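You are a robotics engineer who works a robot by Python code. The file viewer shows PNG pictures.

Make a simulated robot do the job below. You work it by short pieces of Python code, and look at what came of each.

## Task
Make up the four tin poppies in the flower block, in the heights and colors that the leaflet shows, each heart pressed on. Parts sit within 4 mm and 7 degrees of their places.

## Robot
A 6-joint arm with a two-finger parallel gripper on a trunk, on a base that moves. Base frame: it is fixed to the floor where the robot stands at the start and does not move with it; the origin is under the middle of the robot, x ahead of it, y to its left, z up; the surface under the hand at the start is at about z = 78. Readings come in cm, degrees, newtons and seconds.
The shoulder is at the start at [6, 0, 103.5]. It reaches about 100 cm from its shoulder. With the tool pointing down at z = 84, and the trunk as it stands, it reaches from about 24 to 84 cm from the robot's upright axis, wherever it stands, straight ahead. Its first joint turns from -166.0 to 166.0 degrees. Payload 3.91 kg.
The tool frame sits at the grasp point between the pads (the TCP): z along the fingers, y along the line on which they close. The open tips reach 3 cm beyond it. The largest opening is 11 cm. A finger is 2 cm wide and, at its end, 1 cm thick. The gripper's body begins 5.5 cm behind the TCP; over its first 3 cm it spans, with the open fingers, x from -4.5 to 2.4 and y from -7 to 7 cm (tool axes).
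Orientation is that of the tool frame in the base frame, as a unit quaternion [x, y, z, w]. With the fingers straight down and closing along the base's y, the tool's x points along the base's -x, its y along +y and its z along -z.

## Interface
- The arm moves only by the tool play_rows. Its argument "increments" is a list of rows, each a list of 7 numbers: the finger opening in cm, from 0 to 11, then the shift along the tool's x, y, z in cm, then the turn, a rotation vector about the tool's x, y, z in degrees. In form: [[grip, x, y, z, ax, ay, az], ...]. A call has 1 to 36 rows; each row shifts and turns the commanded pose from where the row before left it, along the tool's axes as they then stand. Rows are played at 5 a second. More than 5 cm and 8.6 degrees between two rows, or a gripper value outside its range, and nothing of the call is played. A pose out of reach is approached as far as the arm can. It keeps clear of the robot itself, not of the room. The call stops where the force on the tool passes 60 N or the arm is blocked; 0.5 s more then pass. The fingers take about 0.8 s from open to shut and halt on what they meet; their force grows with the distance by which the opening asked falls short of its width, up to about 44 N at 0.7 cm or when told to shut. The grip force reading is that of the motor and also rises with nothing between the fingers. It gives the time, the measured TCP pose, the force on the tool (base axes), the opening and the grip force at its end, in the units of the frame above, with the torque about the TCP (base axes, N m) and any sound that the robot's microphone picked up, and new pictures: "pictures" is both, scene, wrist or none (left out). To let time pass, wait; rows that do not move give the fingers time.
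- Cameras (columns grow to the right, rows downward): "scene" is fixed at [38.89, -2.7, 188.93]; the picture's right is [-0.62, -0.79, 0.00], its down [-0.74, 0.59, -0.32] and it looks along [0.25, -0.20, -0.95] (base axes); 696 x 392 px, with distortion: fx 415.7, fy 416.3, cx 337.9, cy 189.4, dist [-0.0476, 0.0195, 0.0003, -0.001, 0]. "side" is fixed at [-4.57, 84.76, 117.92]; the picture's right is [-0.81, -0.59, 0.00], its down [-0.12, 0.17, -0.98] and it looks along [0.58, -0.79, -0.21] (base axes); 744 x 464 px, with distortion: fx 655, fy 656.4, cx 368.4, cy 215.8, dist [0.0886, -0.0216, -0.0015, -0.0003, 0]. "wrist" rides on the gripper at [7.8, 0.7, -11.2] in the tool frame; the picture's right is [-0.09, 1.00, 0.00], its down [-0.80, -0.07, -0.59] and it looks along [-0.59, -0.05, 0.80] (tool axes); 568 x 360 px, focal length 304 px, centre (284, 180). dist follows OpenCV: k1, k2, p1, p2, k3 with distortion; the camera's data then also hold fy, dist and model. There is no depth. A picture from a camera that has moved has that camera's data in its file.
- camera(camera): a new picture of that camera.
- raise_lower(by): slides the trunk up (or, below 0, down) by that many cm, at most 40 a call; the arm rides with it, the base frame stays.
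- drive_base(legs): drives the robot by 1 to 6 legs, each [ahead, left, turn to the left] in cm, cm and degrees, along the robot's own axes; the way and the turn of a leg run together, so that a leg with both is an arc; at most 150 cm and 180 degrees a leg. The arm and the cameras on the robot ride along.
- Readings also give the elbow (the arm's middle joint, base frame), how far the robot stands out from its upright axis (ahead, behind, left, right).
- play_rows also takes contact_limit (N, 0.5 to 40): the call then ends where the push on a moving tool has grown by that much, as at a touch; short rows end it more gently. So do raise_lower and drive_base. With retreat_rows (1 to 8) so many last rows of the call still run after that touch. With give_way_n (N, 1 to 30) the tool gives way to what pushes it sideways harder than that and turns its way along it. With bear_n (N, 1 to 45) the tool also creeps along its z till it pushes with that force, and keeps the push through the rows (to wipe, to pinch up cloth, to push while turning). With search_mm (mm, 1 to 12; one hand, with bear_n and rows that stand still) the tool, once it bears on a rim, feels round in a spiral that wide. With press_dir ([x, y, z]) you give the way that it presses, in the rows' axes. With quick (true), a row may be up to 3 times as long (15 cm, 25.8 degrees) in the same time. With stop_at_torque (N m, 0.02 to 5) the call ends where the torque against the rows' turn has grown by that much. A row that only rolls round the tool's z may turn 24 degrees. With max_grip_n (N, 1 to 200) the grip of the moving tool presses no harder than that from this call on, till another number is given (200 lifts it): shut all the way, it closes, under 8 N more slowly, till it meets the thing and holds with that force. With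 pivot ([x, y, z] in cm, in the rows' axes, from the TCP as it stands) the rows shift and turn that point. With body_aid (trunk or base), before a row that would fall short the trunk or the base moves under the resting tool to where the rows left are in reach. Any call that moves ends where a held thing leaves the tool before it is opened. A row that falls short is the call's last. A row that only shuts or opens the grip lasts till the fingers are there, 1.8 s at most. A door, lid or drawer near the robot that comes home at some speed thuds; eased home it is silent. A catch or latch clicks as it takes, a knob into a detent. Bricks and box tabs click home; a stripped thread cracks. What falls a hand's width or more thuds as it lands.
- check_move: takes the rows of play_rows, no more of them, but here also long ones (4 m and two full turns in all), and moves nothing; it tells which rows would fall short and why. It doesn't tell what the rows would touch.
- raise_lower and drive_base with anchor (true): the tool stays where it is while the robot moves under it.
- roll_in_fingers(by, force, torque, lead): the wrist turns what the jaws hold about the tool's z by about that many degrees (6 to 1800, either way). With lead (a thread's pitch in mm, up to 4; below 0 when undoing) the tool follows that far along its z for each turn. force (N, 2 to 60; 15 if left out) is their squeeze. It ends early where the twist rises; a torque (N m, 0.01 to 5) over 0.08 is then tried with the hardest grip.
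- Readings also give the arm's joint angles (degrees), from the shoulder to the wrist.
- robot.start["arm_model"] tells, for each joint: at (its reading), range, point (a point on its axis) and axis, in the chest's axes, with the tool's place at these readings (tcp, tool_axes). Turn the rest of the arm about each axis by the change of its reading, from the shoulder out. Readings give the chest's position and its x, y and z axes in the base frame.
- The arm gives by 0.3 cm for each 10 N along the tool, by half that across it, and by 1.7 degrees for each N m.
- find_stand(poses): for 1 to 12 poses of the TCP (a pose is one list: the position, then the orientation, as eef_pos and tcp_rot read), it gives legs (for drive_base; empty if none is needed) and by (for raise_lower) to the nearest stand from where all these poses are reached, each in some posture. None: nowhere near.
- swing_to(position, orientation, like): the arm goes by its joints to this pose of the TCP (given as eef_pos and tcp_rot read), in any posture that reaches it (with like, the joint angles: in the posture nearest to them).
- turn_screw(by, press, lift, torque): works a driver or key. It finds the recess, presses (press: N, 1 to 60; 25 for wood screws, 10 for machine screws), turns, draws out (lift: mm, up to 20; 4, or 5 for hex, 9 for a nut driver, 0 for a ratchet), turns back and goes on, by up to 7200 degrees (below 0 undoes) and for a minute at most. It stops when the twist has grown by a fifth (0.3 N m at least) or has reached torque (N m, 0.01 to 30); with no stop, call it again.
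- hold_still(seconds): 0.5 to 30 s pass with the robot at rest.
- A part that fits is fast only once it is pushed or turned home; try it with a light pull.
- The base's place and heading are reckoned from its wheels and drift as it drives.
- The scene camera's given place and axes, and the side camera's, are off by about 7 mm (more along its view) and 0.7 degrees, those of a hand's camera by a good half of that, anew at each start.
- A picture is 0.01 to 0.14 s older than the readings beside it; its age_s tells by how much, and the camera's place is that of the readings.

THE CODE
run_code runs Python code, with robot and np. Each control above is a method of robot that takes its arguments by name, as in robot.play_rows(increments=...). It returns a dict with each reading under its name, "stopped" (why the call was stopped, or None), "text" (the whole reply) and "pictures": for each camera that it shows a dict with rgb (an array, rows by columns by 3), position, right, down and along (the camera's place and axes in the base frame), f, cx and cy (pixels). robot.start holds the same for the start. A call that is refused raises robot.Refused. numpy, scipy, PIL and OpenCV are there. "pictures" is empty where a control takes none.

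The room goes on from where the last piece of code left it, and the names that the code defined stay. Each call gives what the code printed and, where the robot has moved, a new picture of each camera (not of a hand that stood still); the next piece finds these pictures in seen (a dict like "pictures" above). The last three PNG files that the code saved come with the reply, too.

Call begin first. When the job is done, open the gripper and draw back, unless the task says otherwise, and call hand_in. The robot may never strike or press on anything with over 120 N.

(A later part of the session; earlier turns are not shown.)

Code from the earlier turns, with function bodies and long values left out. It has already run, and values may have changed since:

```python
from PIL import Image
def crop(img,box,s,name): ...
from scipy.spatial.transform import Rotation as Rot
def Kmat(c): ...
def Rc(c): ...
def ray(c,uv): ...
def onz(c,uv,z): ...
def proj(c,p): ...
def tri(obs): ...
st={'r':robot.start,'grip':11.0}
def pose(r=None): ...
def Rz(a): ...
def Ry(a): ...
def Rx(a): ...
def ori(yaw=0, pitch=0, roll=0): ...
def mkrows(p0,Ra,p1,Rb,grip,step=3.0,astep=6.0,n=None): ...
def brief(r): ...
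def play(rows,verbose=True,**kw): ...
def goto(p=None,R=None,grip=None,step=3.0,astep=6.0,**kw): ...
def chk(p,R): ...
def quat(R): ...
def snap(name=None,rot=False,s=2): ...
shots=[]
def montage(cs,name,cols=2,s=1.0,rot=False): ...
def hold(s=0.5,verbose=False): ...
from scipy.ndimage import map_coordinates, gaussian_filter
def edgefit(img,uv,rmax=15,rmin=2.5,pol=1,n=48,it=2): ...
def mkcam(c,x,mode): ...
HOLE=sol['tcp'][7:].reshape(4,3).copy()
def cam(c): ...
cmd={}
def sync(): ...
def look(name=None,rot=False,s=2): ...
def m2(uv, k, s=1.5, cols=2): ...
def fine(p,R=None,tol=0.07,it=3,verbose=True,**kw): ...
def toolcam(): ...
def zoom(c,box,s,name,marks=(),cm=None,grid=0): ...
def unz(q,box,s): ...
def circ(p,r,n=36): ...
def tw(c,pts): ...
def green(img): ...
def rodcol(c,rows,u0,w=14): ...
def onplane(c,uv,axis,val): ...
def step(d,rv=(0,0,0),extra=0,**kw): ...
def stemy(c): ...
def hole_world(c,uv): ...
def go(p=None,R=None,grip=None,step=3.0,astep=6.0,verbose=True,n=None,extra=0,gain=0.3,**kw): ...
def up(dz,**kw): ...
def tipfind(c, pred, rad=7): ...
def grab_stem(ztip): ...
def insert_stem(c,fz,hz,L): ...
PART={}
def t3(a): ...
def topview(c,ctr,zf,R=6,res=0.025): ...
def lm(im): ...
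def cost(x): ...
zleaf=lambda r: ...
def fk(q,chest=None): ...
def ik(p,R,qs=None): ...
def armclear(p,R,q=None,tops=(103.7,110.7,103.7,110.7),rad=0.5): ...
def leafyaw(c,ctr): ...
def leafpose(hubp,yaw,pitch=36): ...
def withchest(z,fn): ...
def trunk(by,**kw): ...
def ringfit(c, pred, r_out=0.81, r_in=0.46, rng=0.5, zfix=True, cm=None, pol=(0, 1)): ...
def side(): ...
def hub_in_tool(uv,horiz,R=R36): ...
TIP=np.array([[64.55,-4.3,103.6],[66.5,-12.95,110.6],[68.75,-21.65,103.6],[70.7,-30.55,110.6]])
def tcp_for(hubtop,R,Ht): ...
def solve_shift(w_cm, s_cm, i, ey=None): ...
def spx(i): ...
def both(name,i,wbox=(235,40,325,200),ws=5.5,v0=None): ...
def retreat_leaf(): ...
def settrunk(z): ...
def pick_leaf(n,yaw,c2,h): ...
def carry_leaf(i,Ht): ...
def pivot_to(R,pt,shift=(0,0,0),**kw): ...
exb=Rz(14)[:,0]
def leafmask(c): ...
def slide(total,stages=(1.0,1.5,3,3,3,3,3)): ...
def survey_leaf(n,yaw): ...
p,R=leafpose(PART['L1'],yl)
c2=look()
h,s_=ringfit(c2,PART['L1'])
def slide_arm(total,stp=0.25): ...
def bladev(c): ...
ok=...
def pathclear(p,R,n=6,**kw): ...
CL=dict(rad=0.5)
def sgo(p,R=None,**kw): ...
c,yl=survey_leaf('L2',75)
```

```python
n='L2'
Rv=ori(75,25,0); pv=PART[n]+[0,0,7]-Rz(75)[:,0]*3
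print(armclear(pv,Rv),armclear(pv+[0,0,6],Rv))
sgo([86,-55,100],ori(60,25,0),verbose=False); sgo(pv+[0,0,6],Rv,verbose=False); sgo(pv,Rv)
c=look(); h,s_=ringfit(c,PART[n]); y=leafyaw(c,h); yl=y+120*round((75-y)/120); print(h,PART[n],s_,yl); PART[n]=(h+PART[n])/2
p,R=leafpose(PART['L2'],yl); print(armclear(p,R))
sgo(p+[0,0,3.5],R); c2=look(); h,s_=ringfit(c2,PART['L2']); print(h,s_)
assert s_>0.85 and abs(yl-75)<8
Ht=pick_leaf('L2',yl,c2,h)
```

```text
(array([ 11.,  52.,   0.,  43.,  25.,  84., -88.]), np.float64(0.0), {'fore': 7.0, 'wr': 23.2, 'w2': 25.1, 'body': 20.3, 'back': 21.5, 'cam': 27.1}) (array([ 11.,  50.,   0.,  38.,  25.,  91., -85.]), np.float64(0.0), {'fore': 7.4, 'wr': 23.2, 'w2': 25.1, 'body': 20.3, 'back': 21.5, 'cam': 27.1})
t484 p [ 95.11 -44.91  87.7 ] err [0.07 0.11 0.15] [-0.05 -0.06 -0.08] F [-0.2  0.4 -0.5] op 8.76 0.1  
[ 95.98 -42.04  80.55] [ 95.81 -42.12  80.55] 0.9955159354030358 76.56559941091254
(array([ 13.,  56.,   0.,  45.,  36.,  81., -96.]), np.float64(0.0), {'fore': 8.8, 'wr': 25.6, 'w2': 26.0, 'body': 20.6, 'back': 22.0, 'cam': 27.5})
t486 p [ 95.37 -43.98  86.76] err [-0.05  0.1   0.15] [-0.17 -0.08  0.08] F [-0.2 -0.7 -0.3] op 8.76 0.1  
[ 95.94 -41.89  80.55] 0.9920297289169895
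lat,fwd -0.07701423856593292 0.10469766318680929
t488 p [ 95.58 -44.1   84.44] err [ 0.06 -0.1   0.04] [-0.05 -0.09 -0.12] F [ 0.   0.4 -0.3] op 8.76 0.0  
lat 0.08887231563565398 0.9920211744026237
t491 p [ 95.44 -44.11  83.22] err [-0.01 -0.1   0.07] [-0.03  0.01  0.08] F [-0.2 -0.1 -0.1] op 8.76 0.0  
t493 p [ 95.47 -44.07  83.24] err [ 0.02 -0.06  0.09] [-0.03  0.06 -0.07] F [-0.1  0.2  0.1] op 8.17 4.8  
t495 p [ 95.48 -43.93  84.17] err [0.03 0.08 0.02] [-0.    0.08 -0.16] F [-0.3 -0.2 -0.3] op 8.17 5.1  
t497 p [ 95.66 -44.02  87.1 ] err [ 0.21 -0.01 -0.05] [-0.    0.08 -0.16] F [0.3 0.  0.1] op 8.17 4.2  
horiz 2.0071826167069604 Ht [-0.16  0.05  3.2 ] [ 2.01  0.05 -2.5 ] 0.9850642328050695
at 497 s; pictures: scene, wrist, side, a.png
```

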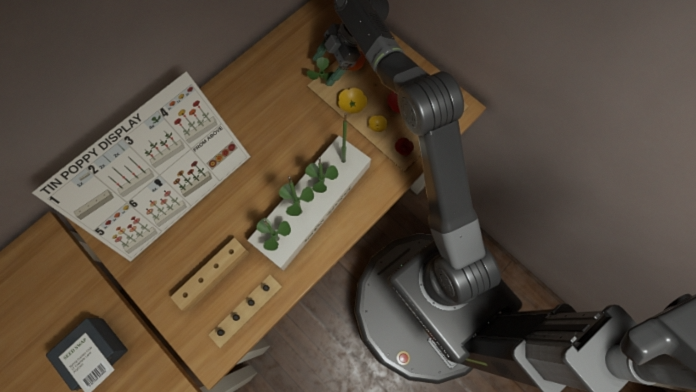

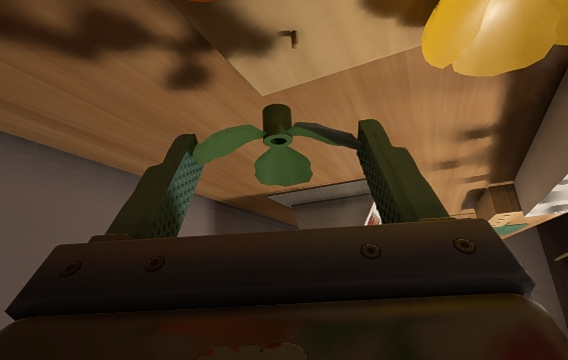

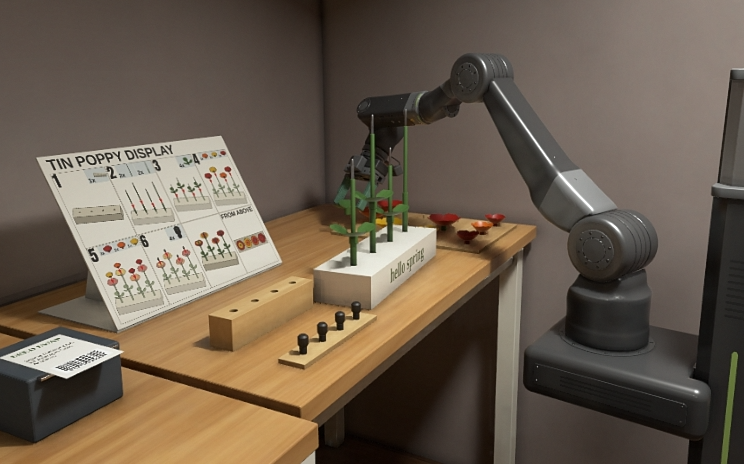

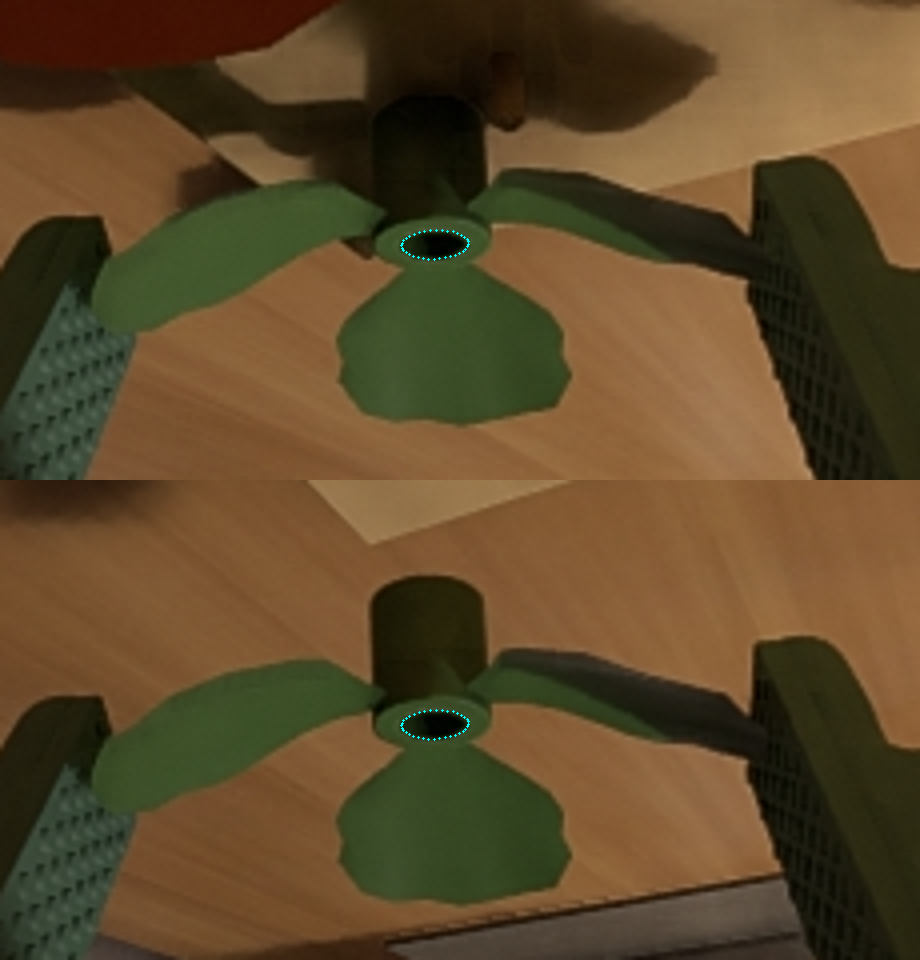

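```python
go(grip=0,extra=3,max_grip_n=9)
carry_leaf(3,Ht); c,d=both('a.png',3)
```

```text
t498 p [ 95.68 -43.98  87.07] err [ 0.17  0.03 -0.07] [0.23 0.26 0.01] F [ 0.1 -0.3  0.2] op 8.16 7.8  
trunk 16.8 p [ 95.5  -44.16 111.78] err [ 0.   -0.11 -0.13] F [-0.7, 0.0, 0.3] chest [23.14, -35.43, 103.17] 
(array([-16.,  -2.,   0., 106.,  -2.,  39.,   3.]), np.float64(0.0), {'fore': 21.4, 'wr': 20.6, 'w2': 14.1, 'body': 10.6, 'back': 13.6, 'cam': 14.7})
t508 p [ 68.61 -30.96 118.49] err [-0.15  0.13 -0.01] [ 0.18 -0.26  0.06] F [0.2 0.1 0.3] op 8.17 7.8  
t510 p [ 68.71 -31.07 115.68] err [-0.05  0.02 -0.02] [ 0.18 -0.26  0.06] F [-0.5 -0.5 -0.2] op 8.17 7.7
at 510 s; pictures: scene, wrist, side, a.png
```

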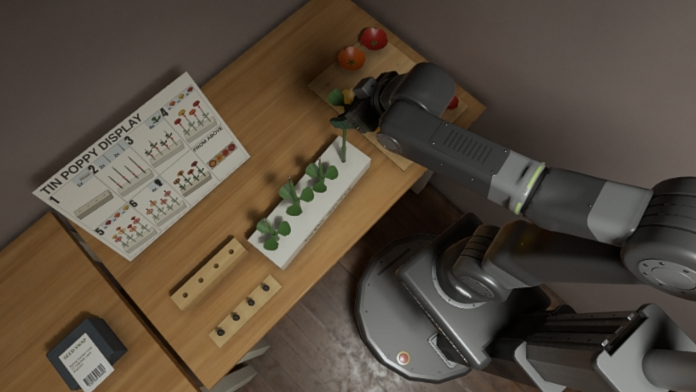

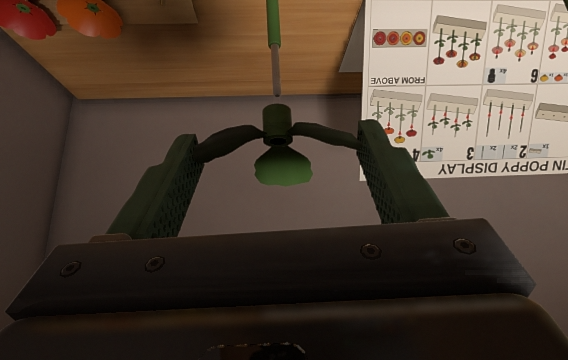

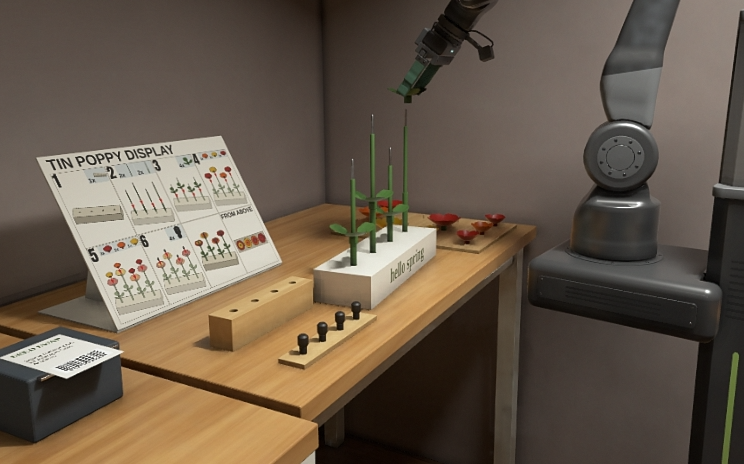

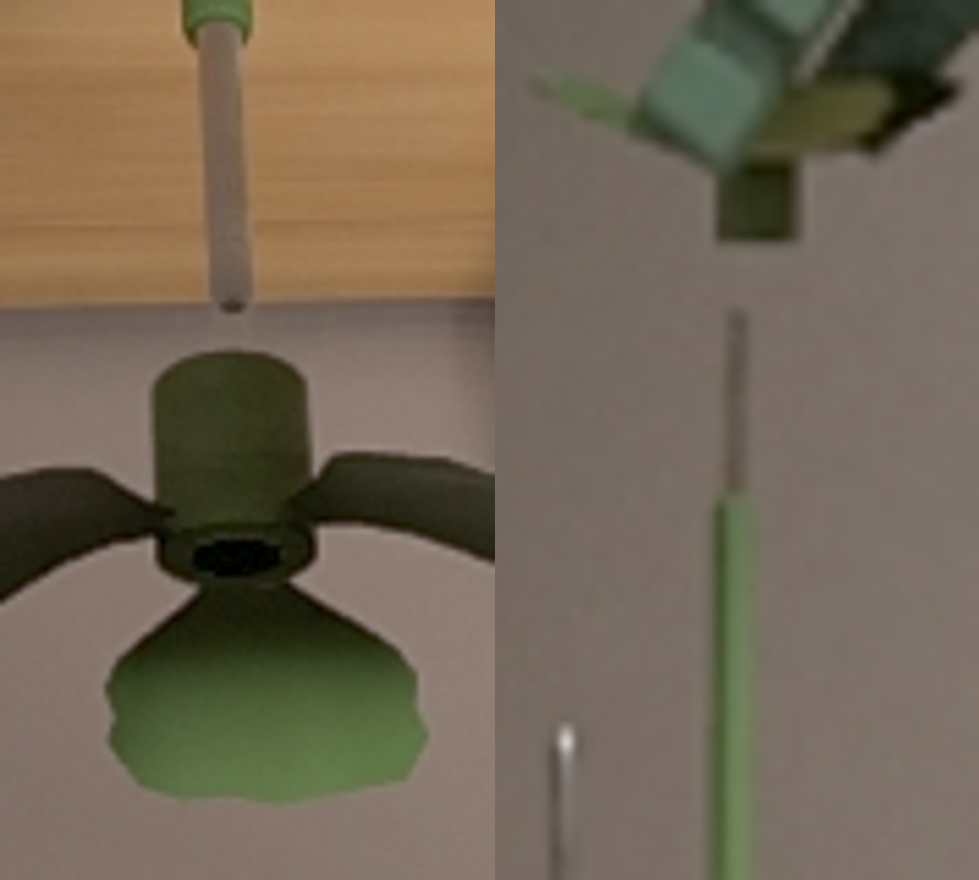

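```python
step([*solve_shift(0.05,-1.86*spx(3),3),0]); trunk(-0.9,contact_limit=3); both('a.png',3)
r=trunk(-3.4,contact_limit=3); c,d=both('b.png',3)
```

```text
trunk -0.9 p [ 69.17 -30.98 114.8 ] err [ 0.05 -0.04  0.01] F [0.4, -0.3, -0.1] chest [22.96, -35.29, 102.52] 
trunk -3.4 p [ 69.16 -30.89 111.39] err [ 0.04  0.05 -0.  ] F [0.0, 0.8, -1.5] chest [23.01, -35.24, 99.13]
at 516 s; pictures: scene, wrist, side, a.png, b.png
```

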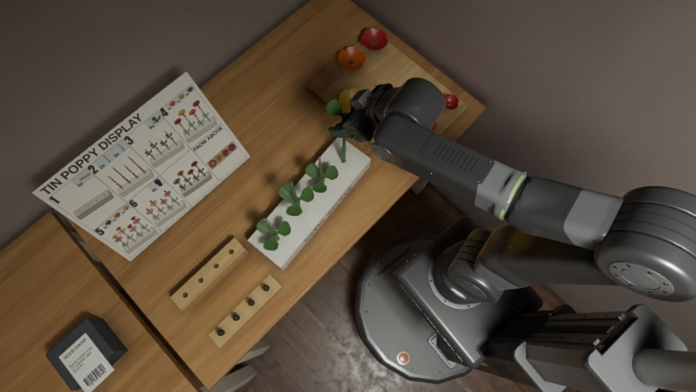

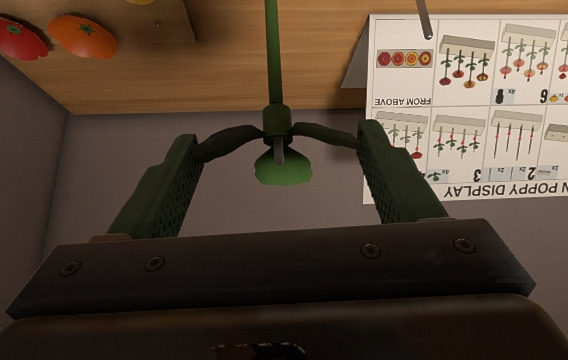

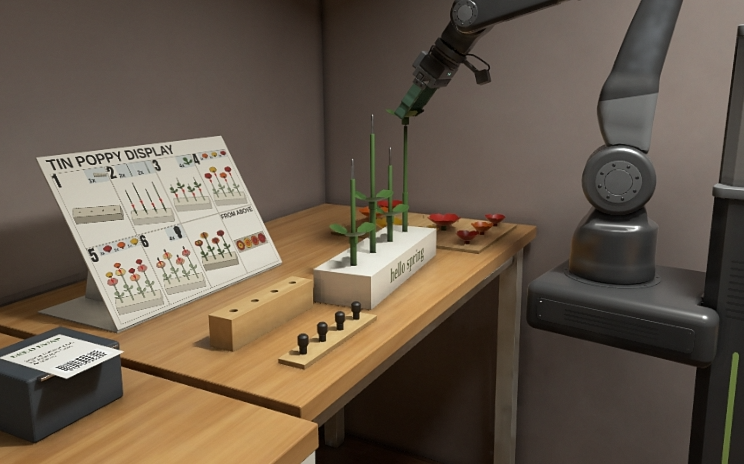

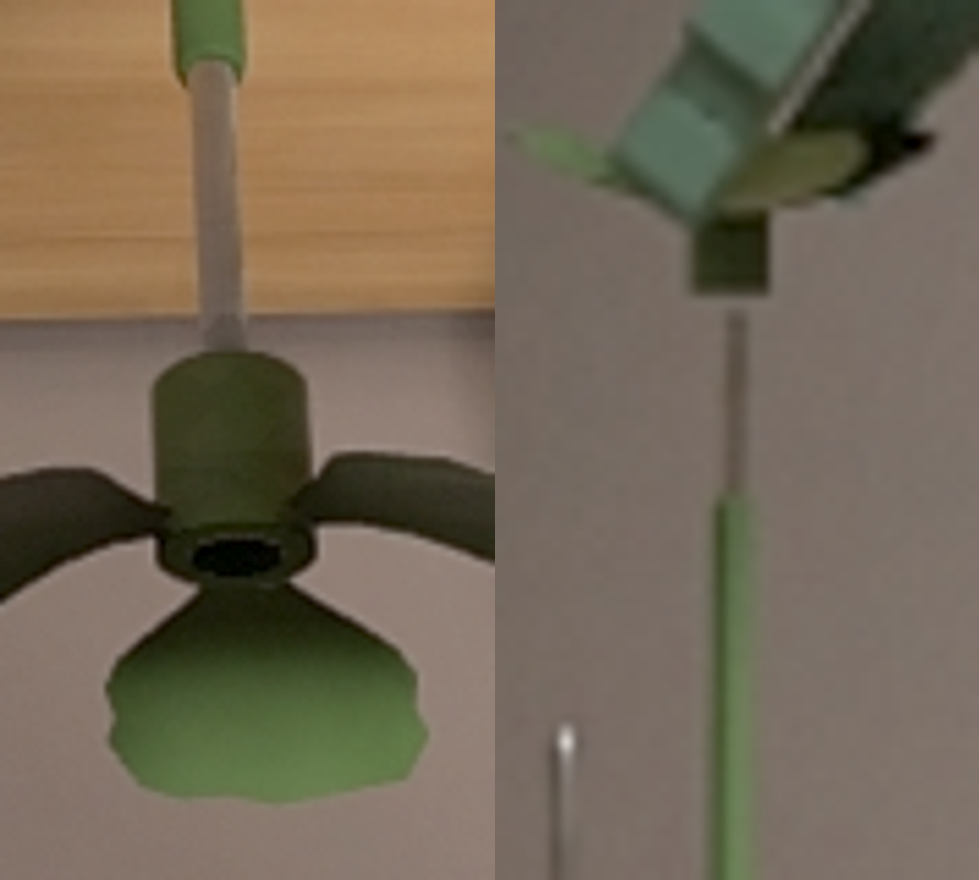

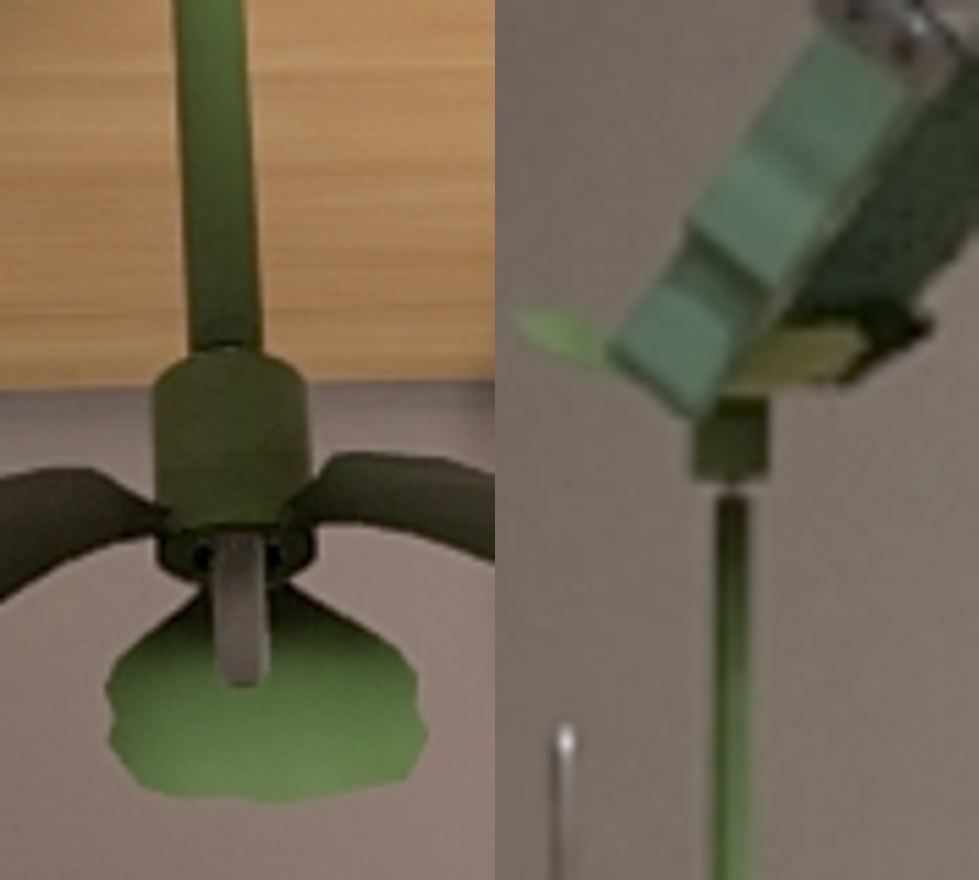

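```python
step([*solve_shift(-0.02,0.04,3),0])
ok=slide(1.2,(0.6,0.6)); c,d=both('a.png',3); print(ok)
if ok:
    ok=slide(12.9,(1,2,3,3.5,3.5)); c,d=both('b.png',3,v0=185); print(ok)
```

```text
trunk -0.6 p [ 69.13 -30.89 110.85] err [0.04 0.08 0.06] F [0.2, -0.7, -0.6] chest [23.03, -35.29, 98.54] 
   done 0.6 blade -0.19999999999998863
trunk -0.6 p [ 69.05 -30.97 110.25] err [-0.04 -0.    0.06] F [0.4, -0.8, -0.9] chest [23.05, -35.35, 97.8] 
   done 1.2 blade 0.09999999999999432
True
trunk -1 p [ 69.01 -30.91 109.31] err [-0.08  0.06  0.12] F [0.6, 0.4, 0.7] chest [23.05, -35.35, 96.9] 
   done 1.0 blade -0.29999999999998295
trunk -2 p [ 69.21 -30.93 107.39] err [0.12 0.04 0.2 ] F [0.0, -1.0, 0.7] chest [23.02, -35.31, 94.79] 
   done 3.0 blade 0.0
trunk -3 p [ 69.15 -30.97 104.36] err [ 0.06 -0.    0.17] F [0.4, -0.9, 0.3] chest [23.01, -35.35, 91.81] 
   done 6.0 blade -0.39999999999997726
trunk -3.5 p [ 69.09 -30.99 100.72] err [ 0.   -0.02  0.03] F [-0.4, -0.1, 0.1] chest [22.98, -35.45, 88.27] 
   done 9.5 blade -0.29999999999998295
trunk -3.4000000000000004 p [ 69.12 -30.93  97.31] err [0.03 0.04 0.02] F [-0.3, -0.4, 0.0] chest [23.08, -35.31, 84.86] 
   done 12.9 blade -0.39999999999997726
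True
at 534 s; pictures: scene, wrist, side, a.png, b.png
```

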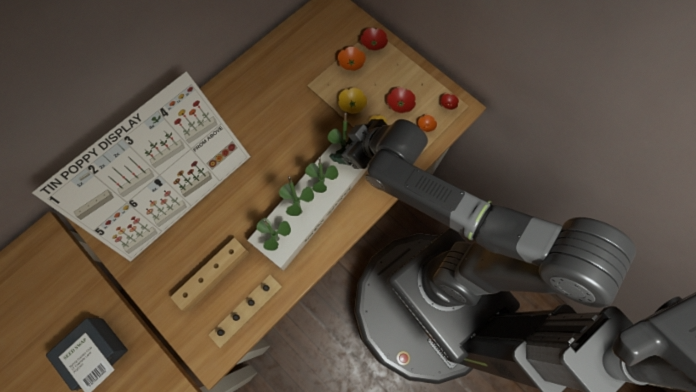

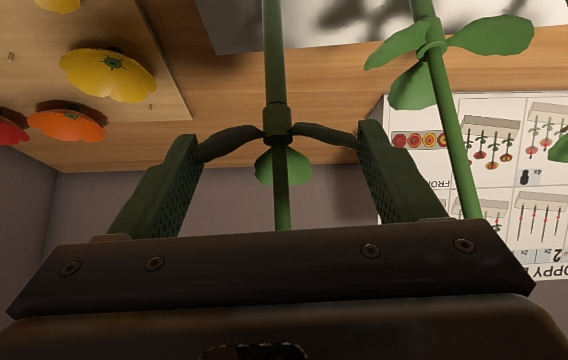

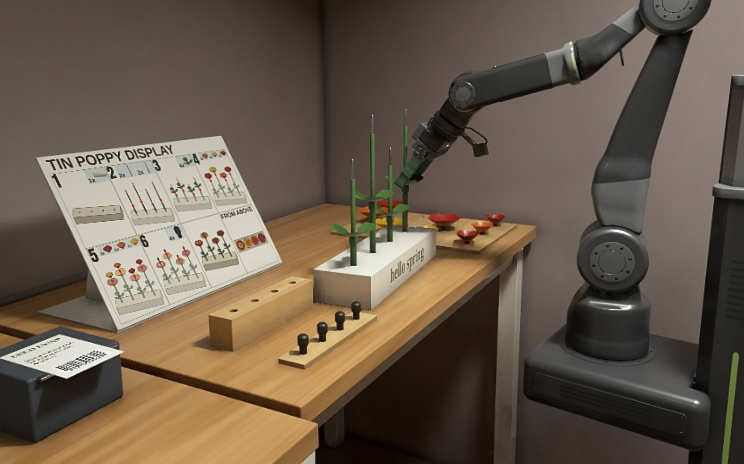

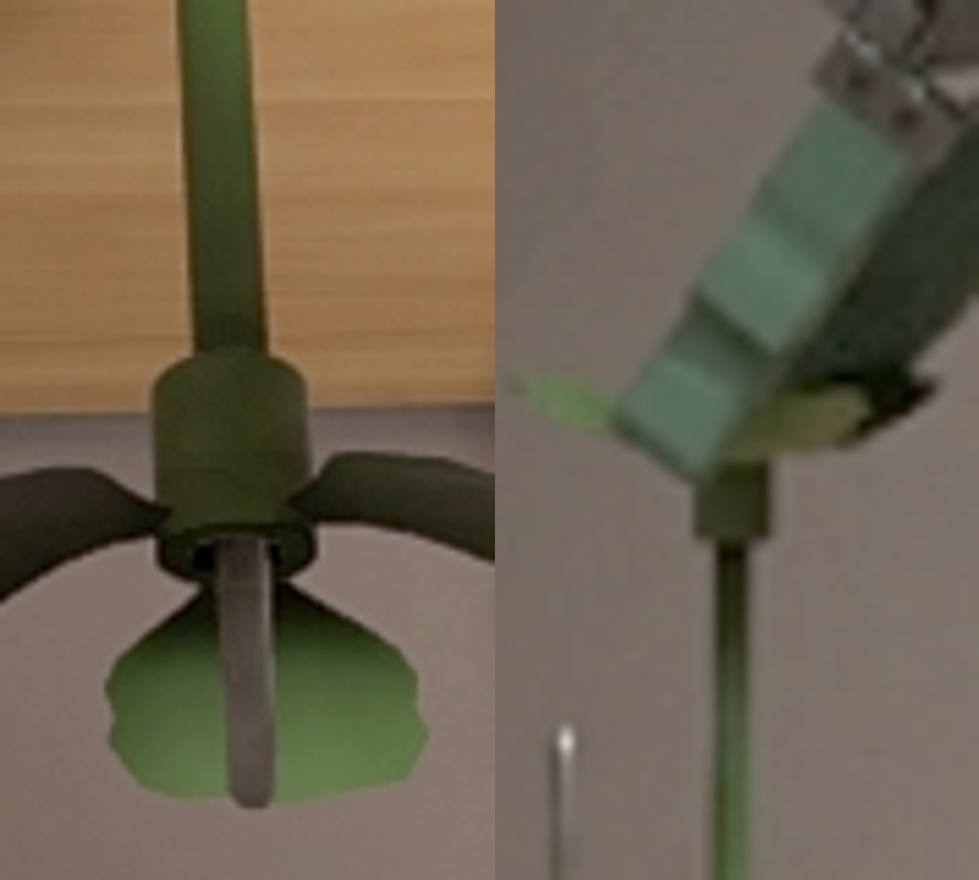

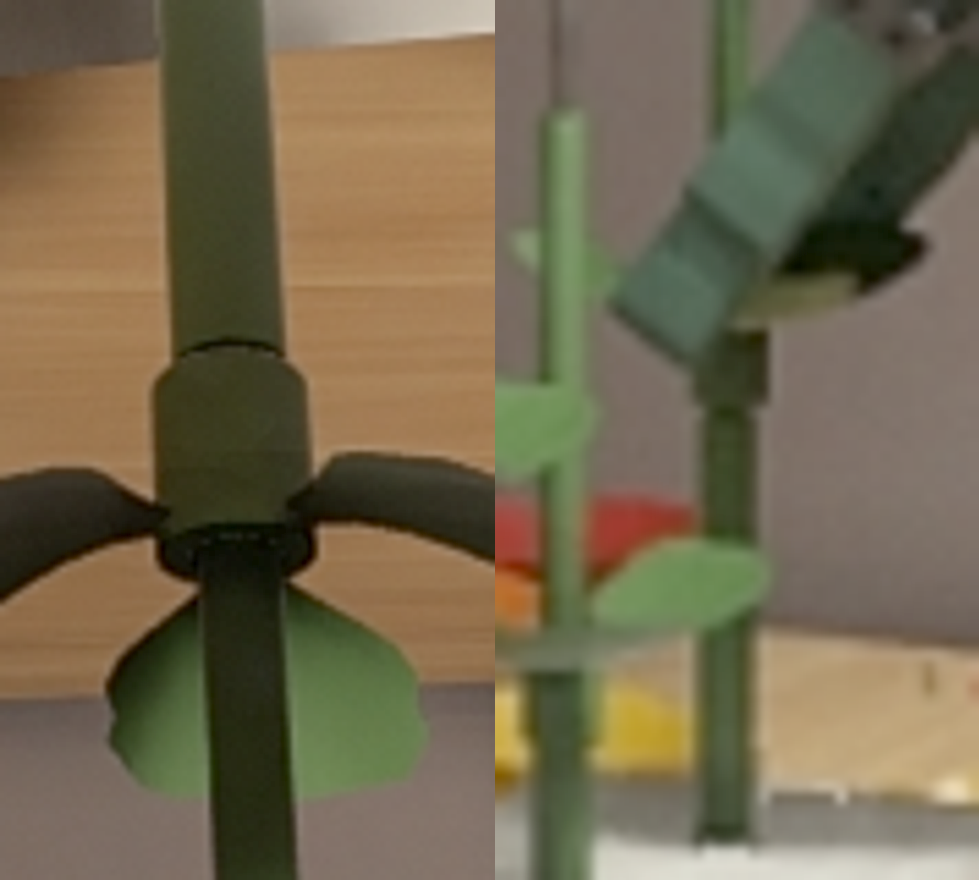

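```python
go(grip=9.2,extra=3); retreat_leaf(); settrunk(97)
LZ=[90.1,94.4,90.1,94.4]
def leafviews():
    out=[]
    for a in (0.5,2.5):
        m=HOLE[0]+(HOLE[3]-HOLE[0])*a/3; R=ori(14,15,0)
        sgo([*(m[:2]-exb[:2]*9),104],R,verbose=False); out.append(look())
    return out
sgo([58,-30,112],ori(14,15,0),verbose=False,grip=11)
VV=leafviews()
montage(VV,'a.png',2,1.5)
for i in range(4):
    c=VV[i//2]; print(i,leafyaw(c,np.array([*TIP[i][:2],LZ[i]])))
```

```text
t536 p [ 69.13 -30.92  97.27] err [ 0.04  0.05 -0.02] [ 0.18 -0.26  0.06] F [ 0.   0.6 -0.1] op 9.23 0.1  
t539 p [ 64.47 -32.07 103.72] err [-0.05  0.03 -0.04] [ 0.18 -0.26  0.06] F [-0.1 -0.2  0.3] op 9.23 0.1  
trunk 12.1 p [ 64.42 -32.05 131.29] err [-0.08  0.02  0.14] F [-0.6, 0.2, 0.1] chest [23.01, -35.41, 96.77] 
0 14.043506222380815
1 19.694793626581546
2 13.11610269372271
3 20.675872601794303
at 551 s; pictures: scene, wrist, side, a.png
```

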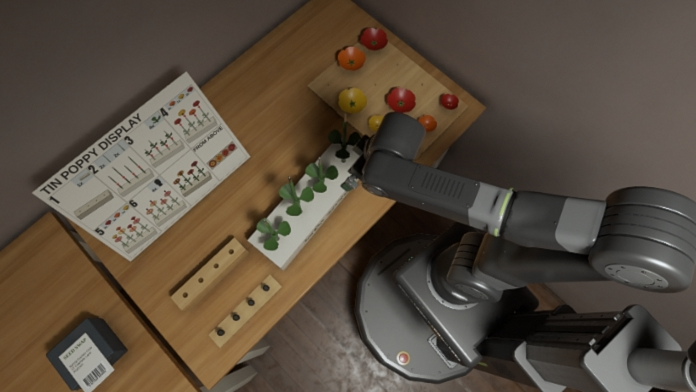

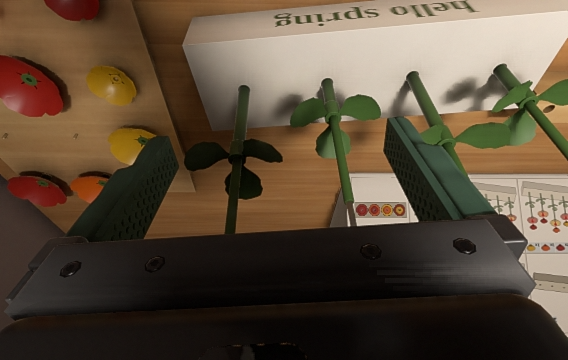

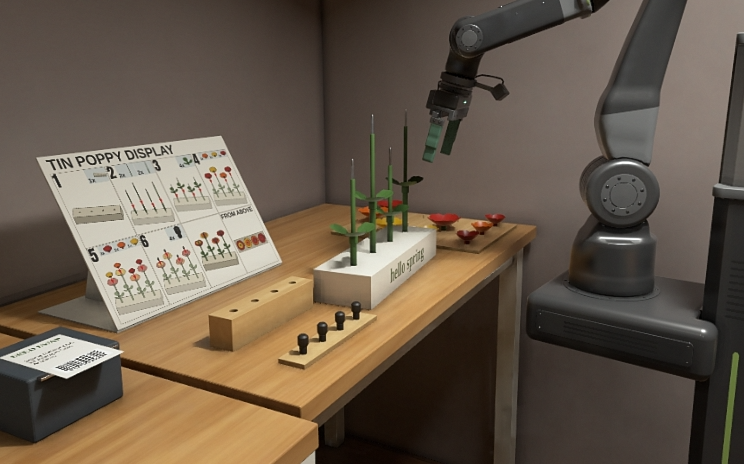

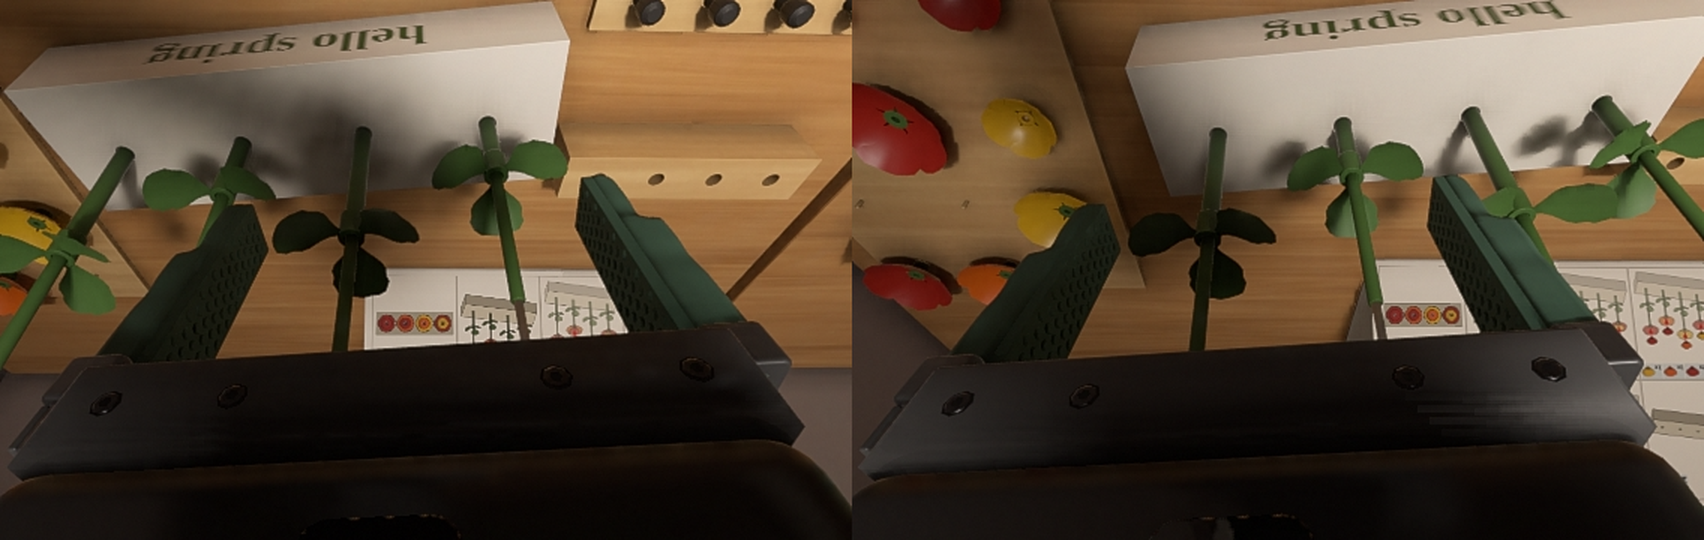

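```python
eyb=Rz(14)[:,1]; RN=ori(14,25,0)
settrunk(88) if False else None
def nudge(i,xe=-1.75):
    base=np.array([*TIP[i][:2],LZ[i]+2.2]); pe=base+exb*(xe-1.75)-eyb*3.25; ps=pe-exb*2.6
    print(armclear(pe,RN))
    sgo([*(ps[:2]-exb[:2]*3),104],RN,grip=0,verbose=False,max_grip_n=10); sgo(ps-exb*1,RN,verbose=False,contact_limit=4); 
    go(ps,RN,verbose=False); r=go(pe,RN,step=0.15,contact_limit=3)
    c=look(); go(ps-exb*1,step=1,verbose=False); go([*(ps[:2]-exb[:2]*3),104],verbose=False); return c
sgo([57,-30,108],RN,verbose=False); settrunk(90)
c=nudge(3)
Image.fromarray(c['rgb']).resize((1136,720)).save('a.png')
go(grip=11,verbose=False,extra=2); sgo([*(TIP[3][:2]-exb[:2]*7),106],ori(14,8,0),verbose=False); c=look(); print(leafyaw(c,np.array([*TIP[3][:2],LZ[3]])))
```

```text
trunk -6.8 p [ 56.88 -30.14 101.37] err [-0.07 -0.1   0.17] F [-0.2, 0.8, -0.5] chest [22.99, -35.41, 90.13] 
(array([-10.,   5.,   0., 107.,   3.,  43.,  -6.]), np.float64(0.0), {'fore': 7.8, 'wr': 7.6, 'w2': 5.1, 'body': 1.6, 'back': 2.4, 'cam': 10.1})
t564 p [ 67.93 -34.68  96.54] err [-0.16 -0.13 -0.06] [0.14 0.11 0.16] F [-0.4 -1.8  0.7] op 0.0 8.8  
23.709585065588087
at 570 s; pictures: scene, wrist, side, a.png
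```

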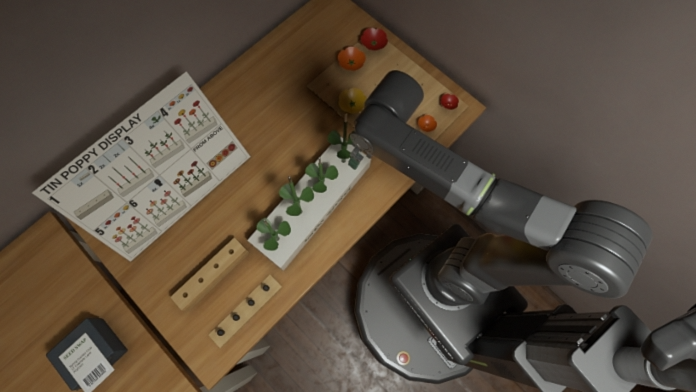

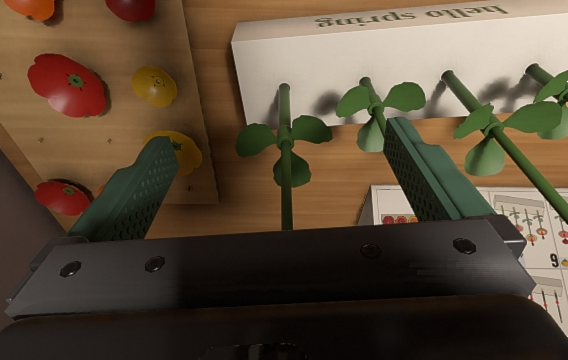

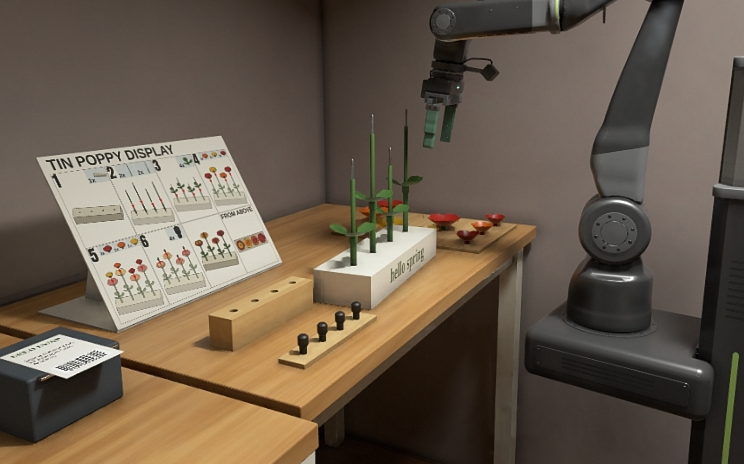

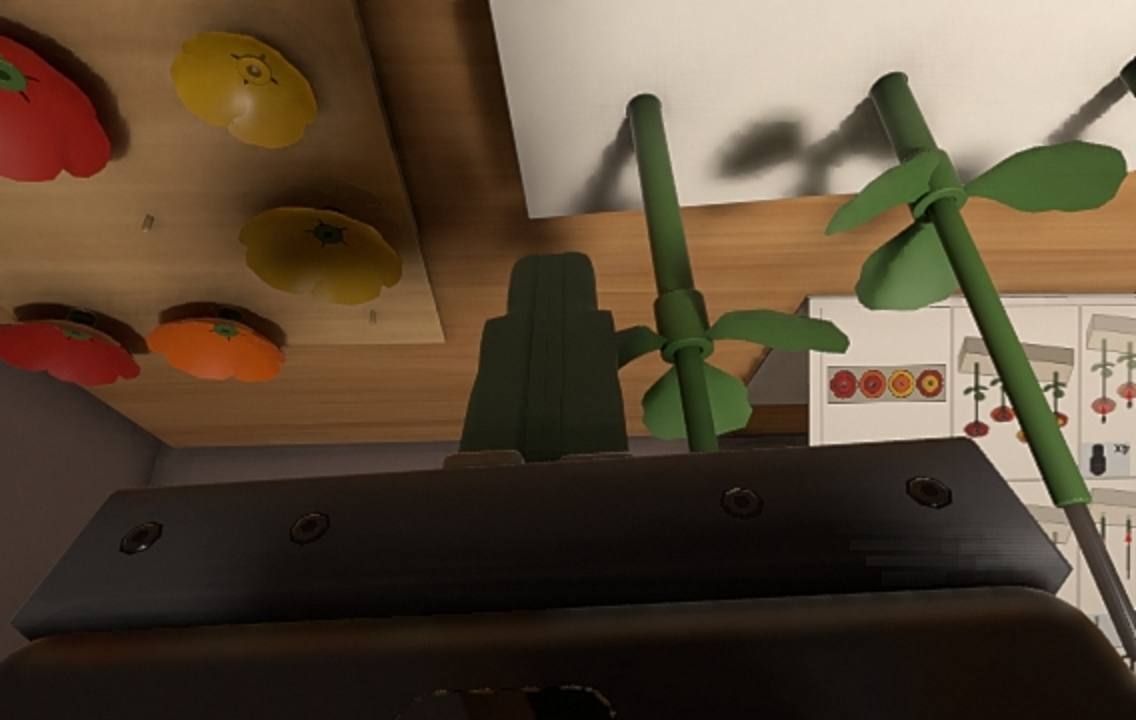

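```python
cpush=shots[-2]
def leafmodel(ctr,yaw):
    pts=[]
    for k in range(3):
        for r,a in [(1.2,15),(2,28),(2.6,31),(3.3,31),(3.9,25),(4.3,17),(4.35,0)]:
            for s in (-1,1):
                t=np.radians(yaw+120*k+s*a); pts.append([ctr[0]+r*np.cos(t),ctr[1]+r*np.sin(t),ctr[2]+float(zleaf(np.array(r)))])
    return np.array(pts)
ct=np.array([*TIP[3][:2],94.55]); ax=np.array([[*TIP[3][:2],z] for z in np.arange(84,104,1.)])
Image.fromarray(np.hstack([zoom(cpush,(230,30,440,240),4,None,[leafmodel(ct,22),ax]),zoom(c,(190,30,400,240),4,None,[leafmodel(ct,22),ax])])).save('a.png')
```

```text
at 570 s; pictures: a.png
```

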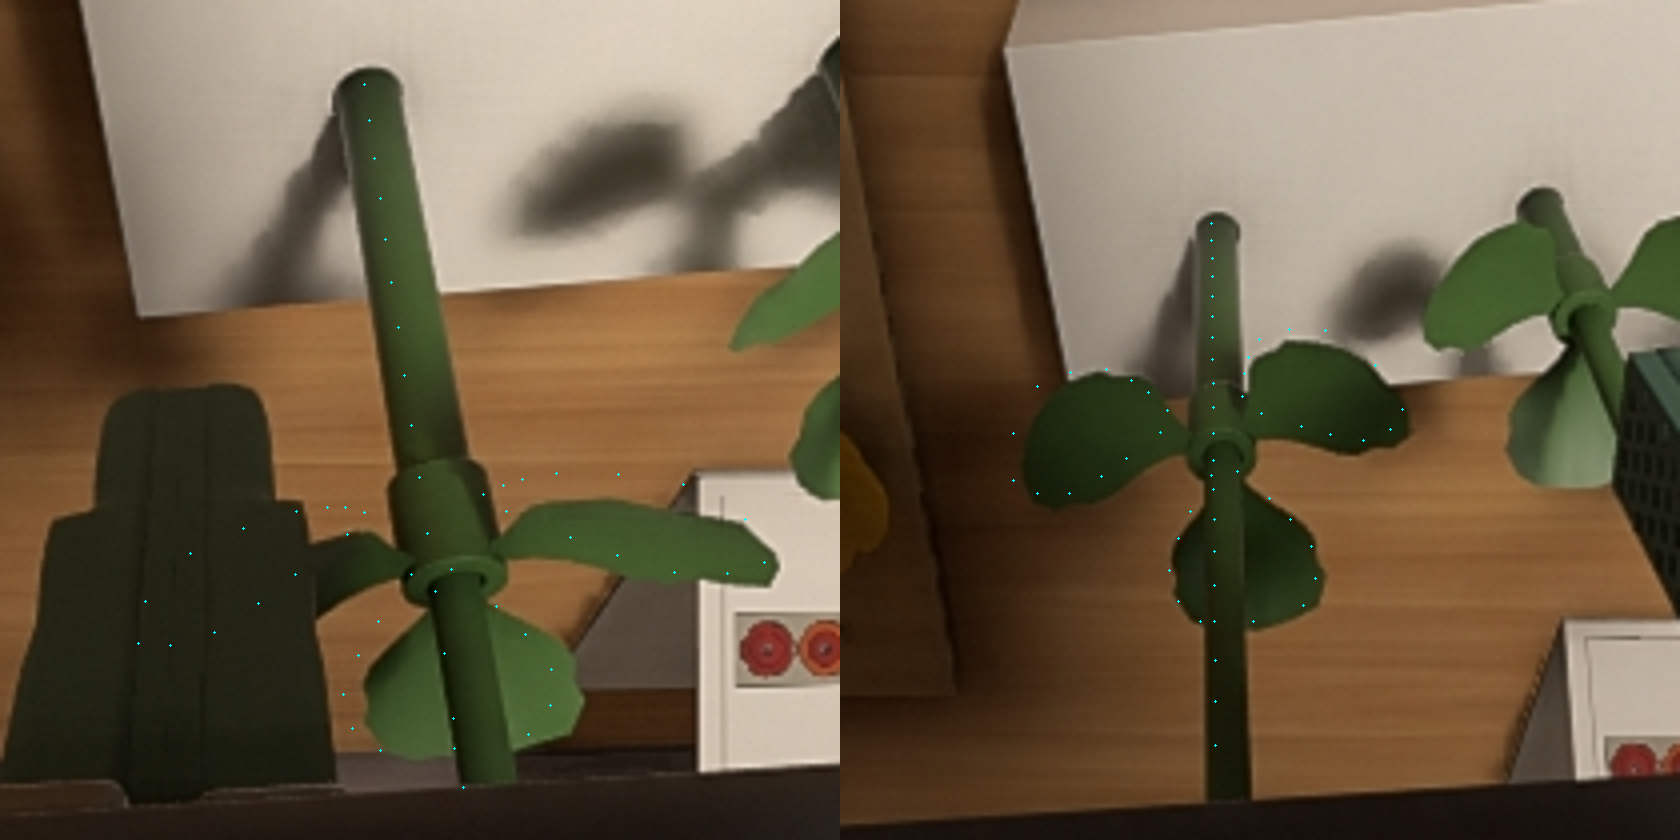

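```python
LZ=[90.25,94.55,90.25,94.55]
def nudge(i,a0=203,a1=247,rr=4.15):
    base=np.array([*TIP[i][:2],LZ[i]+2.15])
    P_=lambda a: base+exb*(rr*np.cos(np.radians(a))-1.75)+eyb*rr*np.sin(np.radians(a))
    ps=P_(a0)
    sgo([*(ps[:2]-exb[:2]*3),104],RN,grip=0,verbose=False,max_grip_n=10); sgo(ps-exb*1.2,RN,verbose=False,contact_limit=4); go(ps,RN,verbose=False)
    rows=[];p0=cmd['p']
    for a in np.linspace(a0,a1,23)[1:]:
        rows+=mkrows(p0,cmd['R'],P_(a),cmd['R'],0,n=1); p0=P_(a)
    r=play(rows,contact_limit=3); cmd['p']=p0 if not r['stopped'] else pose()[0]
    c=look(); go(cmd['p']-exb*3,step=1,verbose=False); go([*(cmd['p'][:2]-exb[:2]*1),104],verbose=False); return c
def checkleaf(i):
    sgo([*(TIP[i][:2]-exb[:2]*7),106.5],ori(14,8,0),verbose=False,grip=11,extra=2); c=look(); ct=np.array([*TIP[i][:2],LZ[i]]); y=leafyaw(c,ct); print('leaf',i,y)
    return zoom(c,(190,40,400,230),3.5,None,[leafmodel(ct,44),np.array([[*TIP[i][:2],z] for z in np.arange(84,104,1.)])])
cp=nudge(3); im=checkleaf(3)
Image.fromarray(np.hstack([zoom(cp,(230,40,440,230),3.5,None),im])).save('a.png')
```

```text
t581.6 p [ 68.28 -35.07  96.85] z [ 0.41  0.11 -0.91] F [ 0.  -0.7 -1. ] T [ 0.   -0.01  0.01] op 0.02 15.4 stop: None {}
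leaf 3 34.493151207406065
at 586 s; pictures: scene, wrist, side, a.png
```

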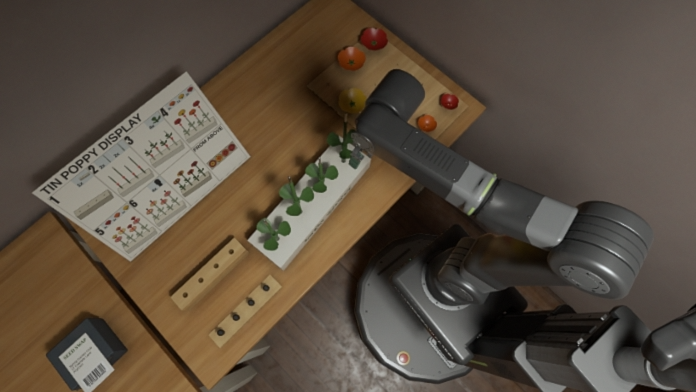

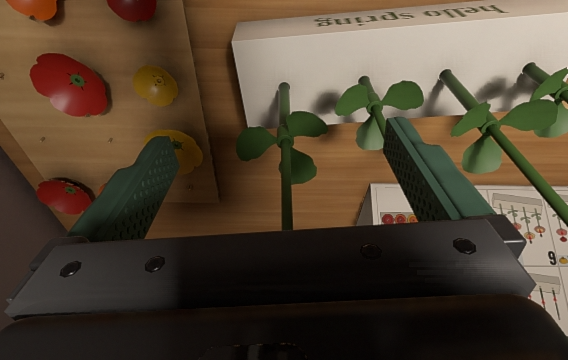

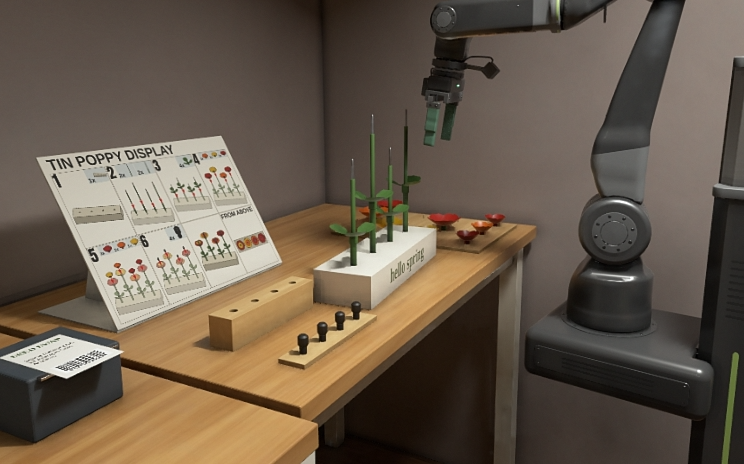

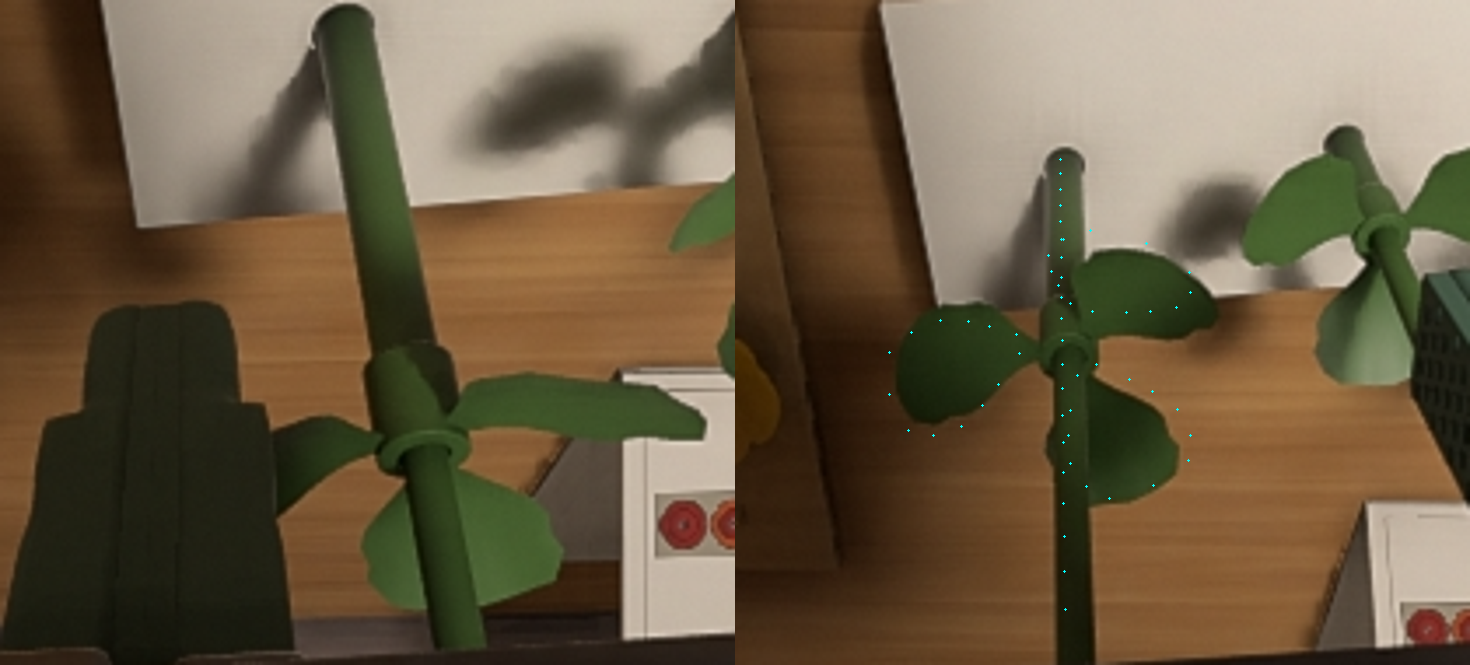

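```python
nudge(3,235,257); ims=[checkleaf(3)]
nudge(1,200,257); ims.append(checkleaf(1))
Image.fromarray(np.hstack(ims)).save('a.png')
```

```text
t597.5 p [ 69.19 -35.18  96.58] z [ 0.41  0.1  -0.91] F [-0.2 -0.2 -0.3] T [-0.02 -0.02 -0.02] op 0.02 19.3 stop: None {}
leaf 3 51.29301474047082
t614.1 p [ 64.95 -17.43  96.63] z [ 0.41  0.1  -0.91] F [-0.9  0.  -0.3] T [ 0.03 -0.02  0.02] op 0.02 14.8 stop: None {}
leaf 1 55.79375772871908
at 619 s; pictures: scene, wrist, side, a.png
```

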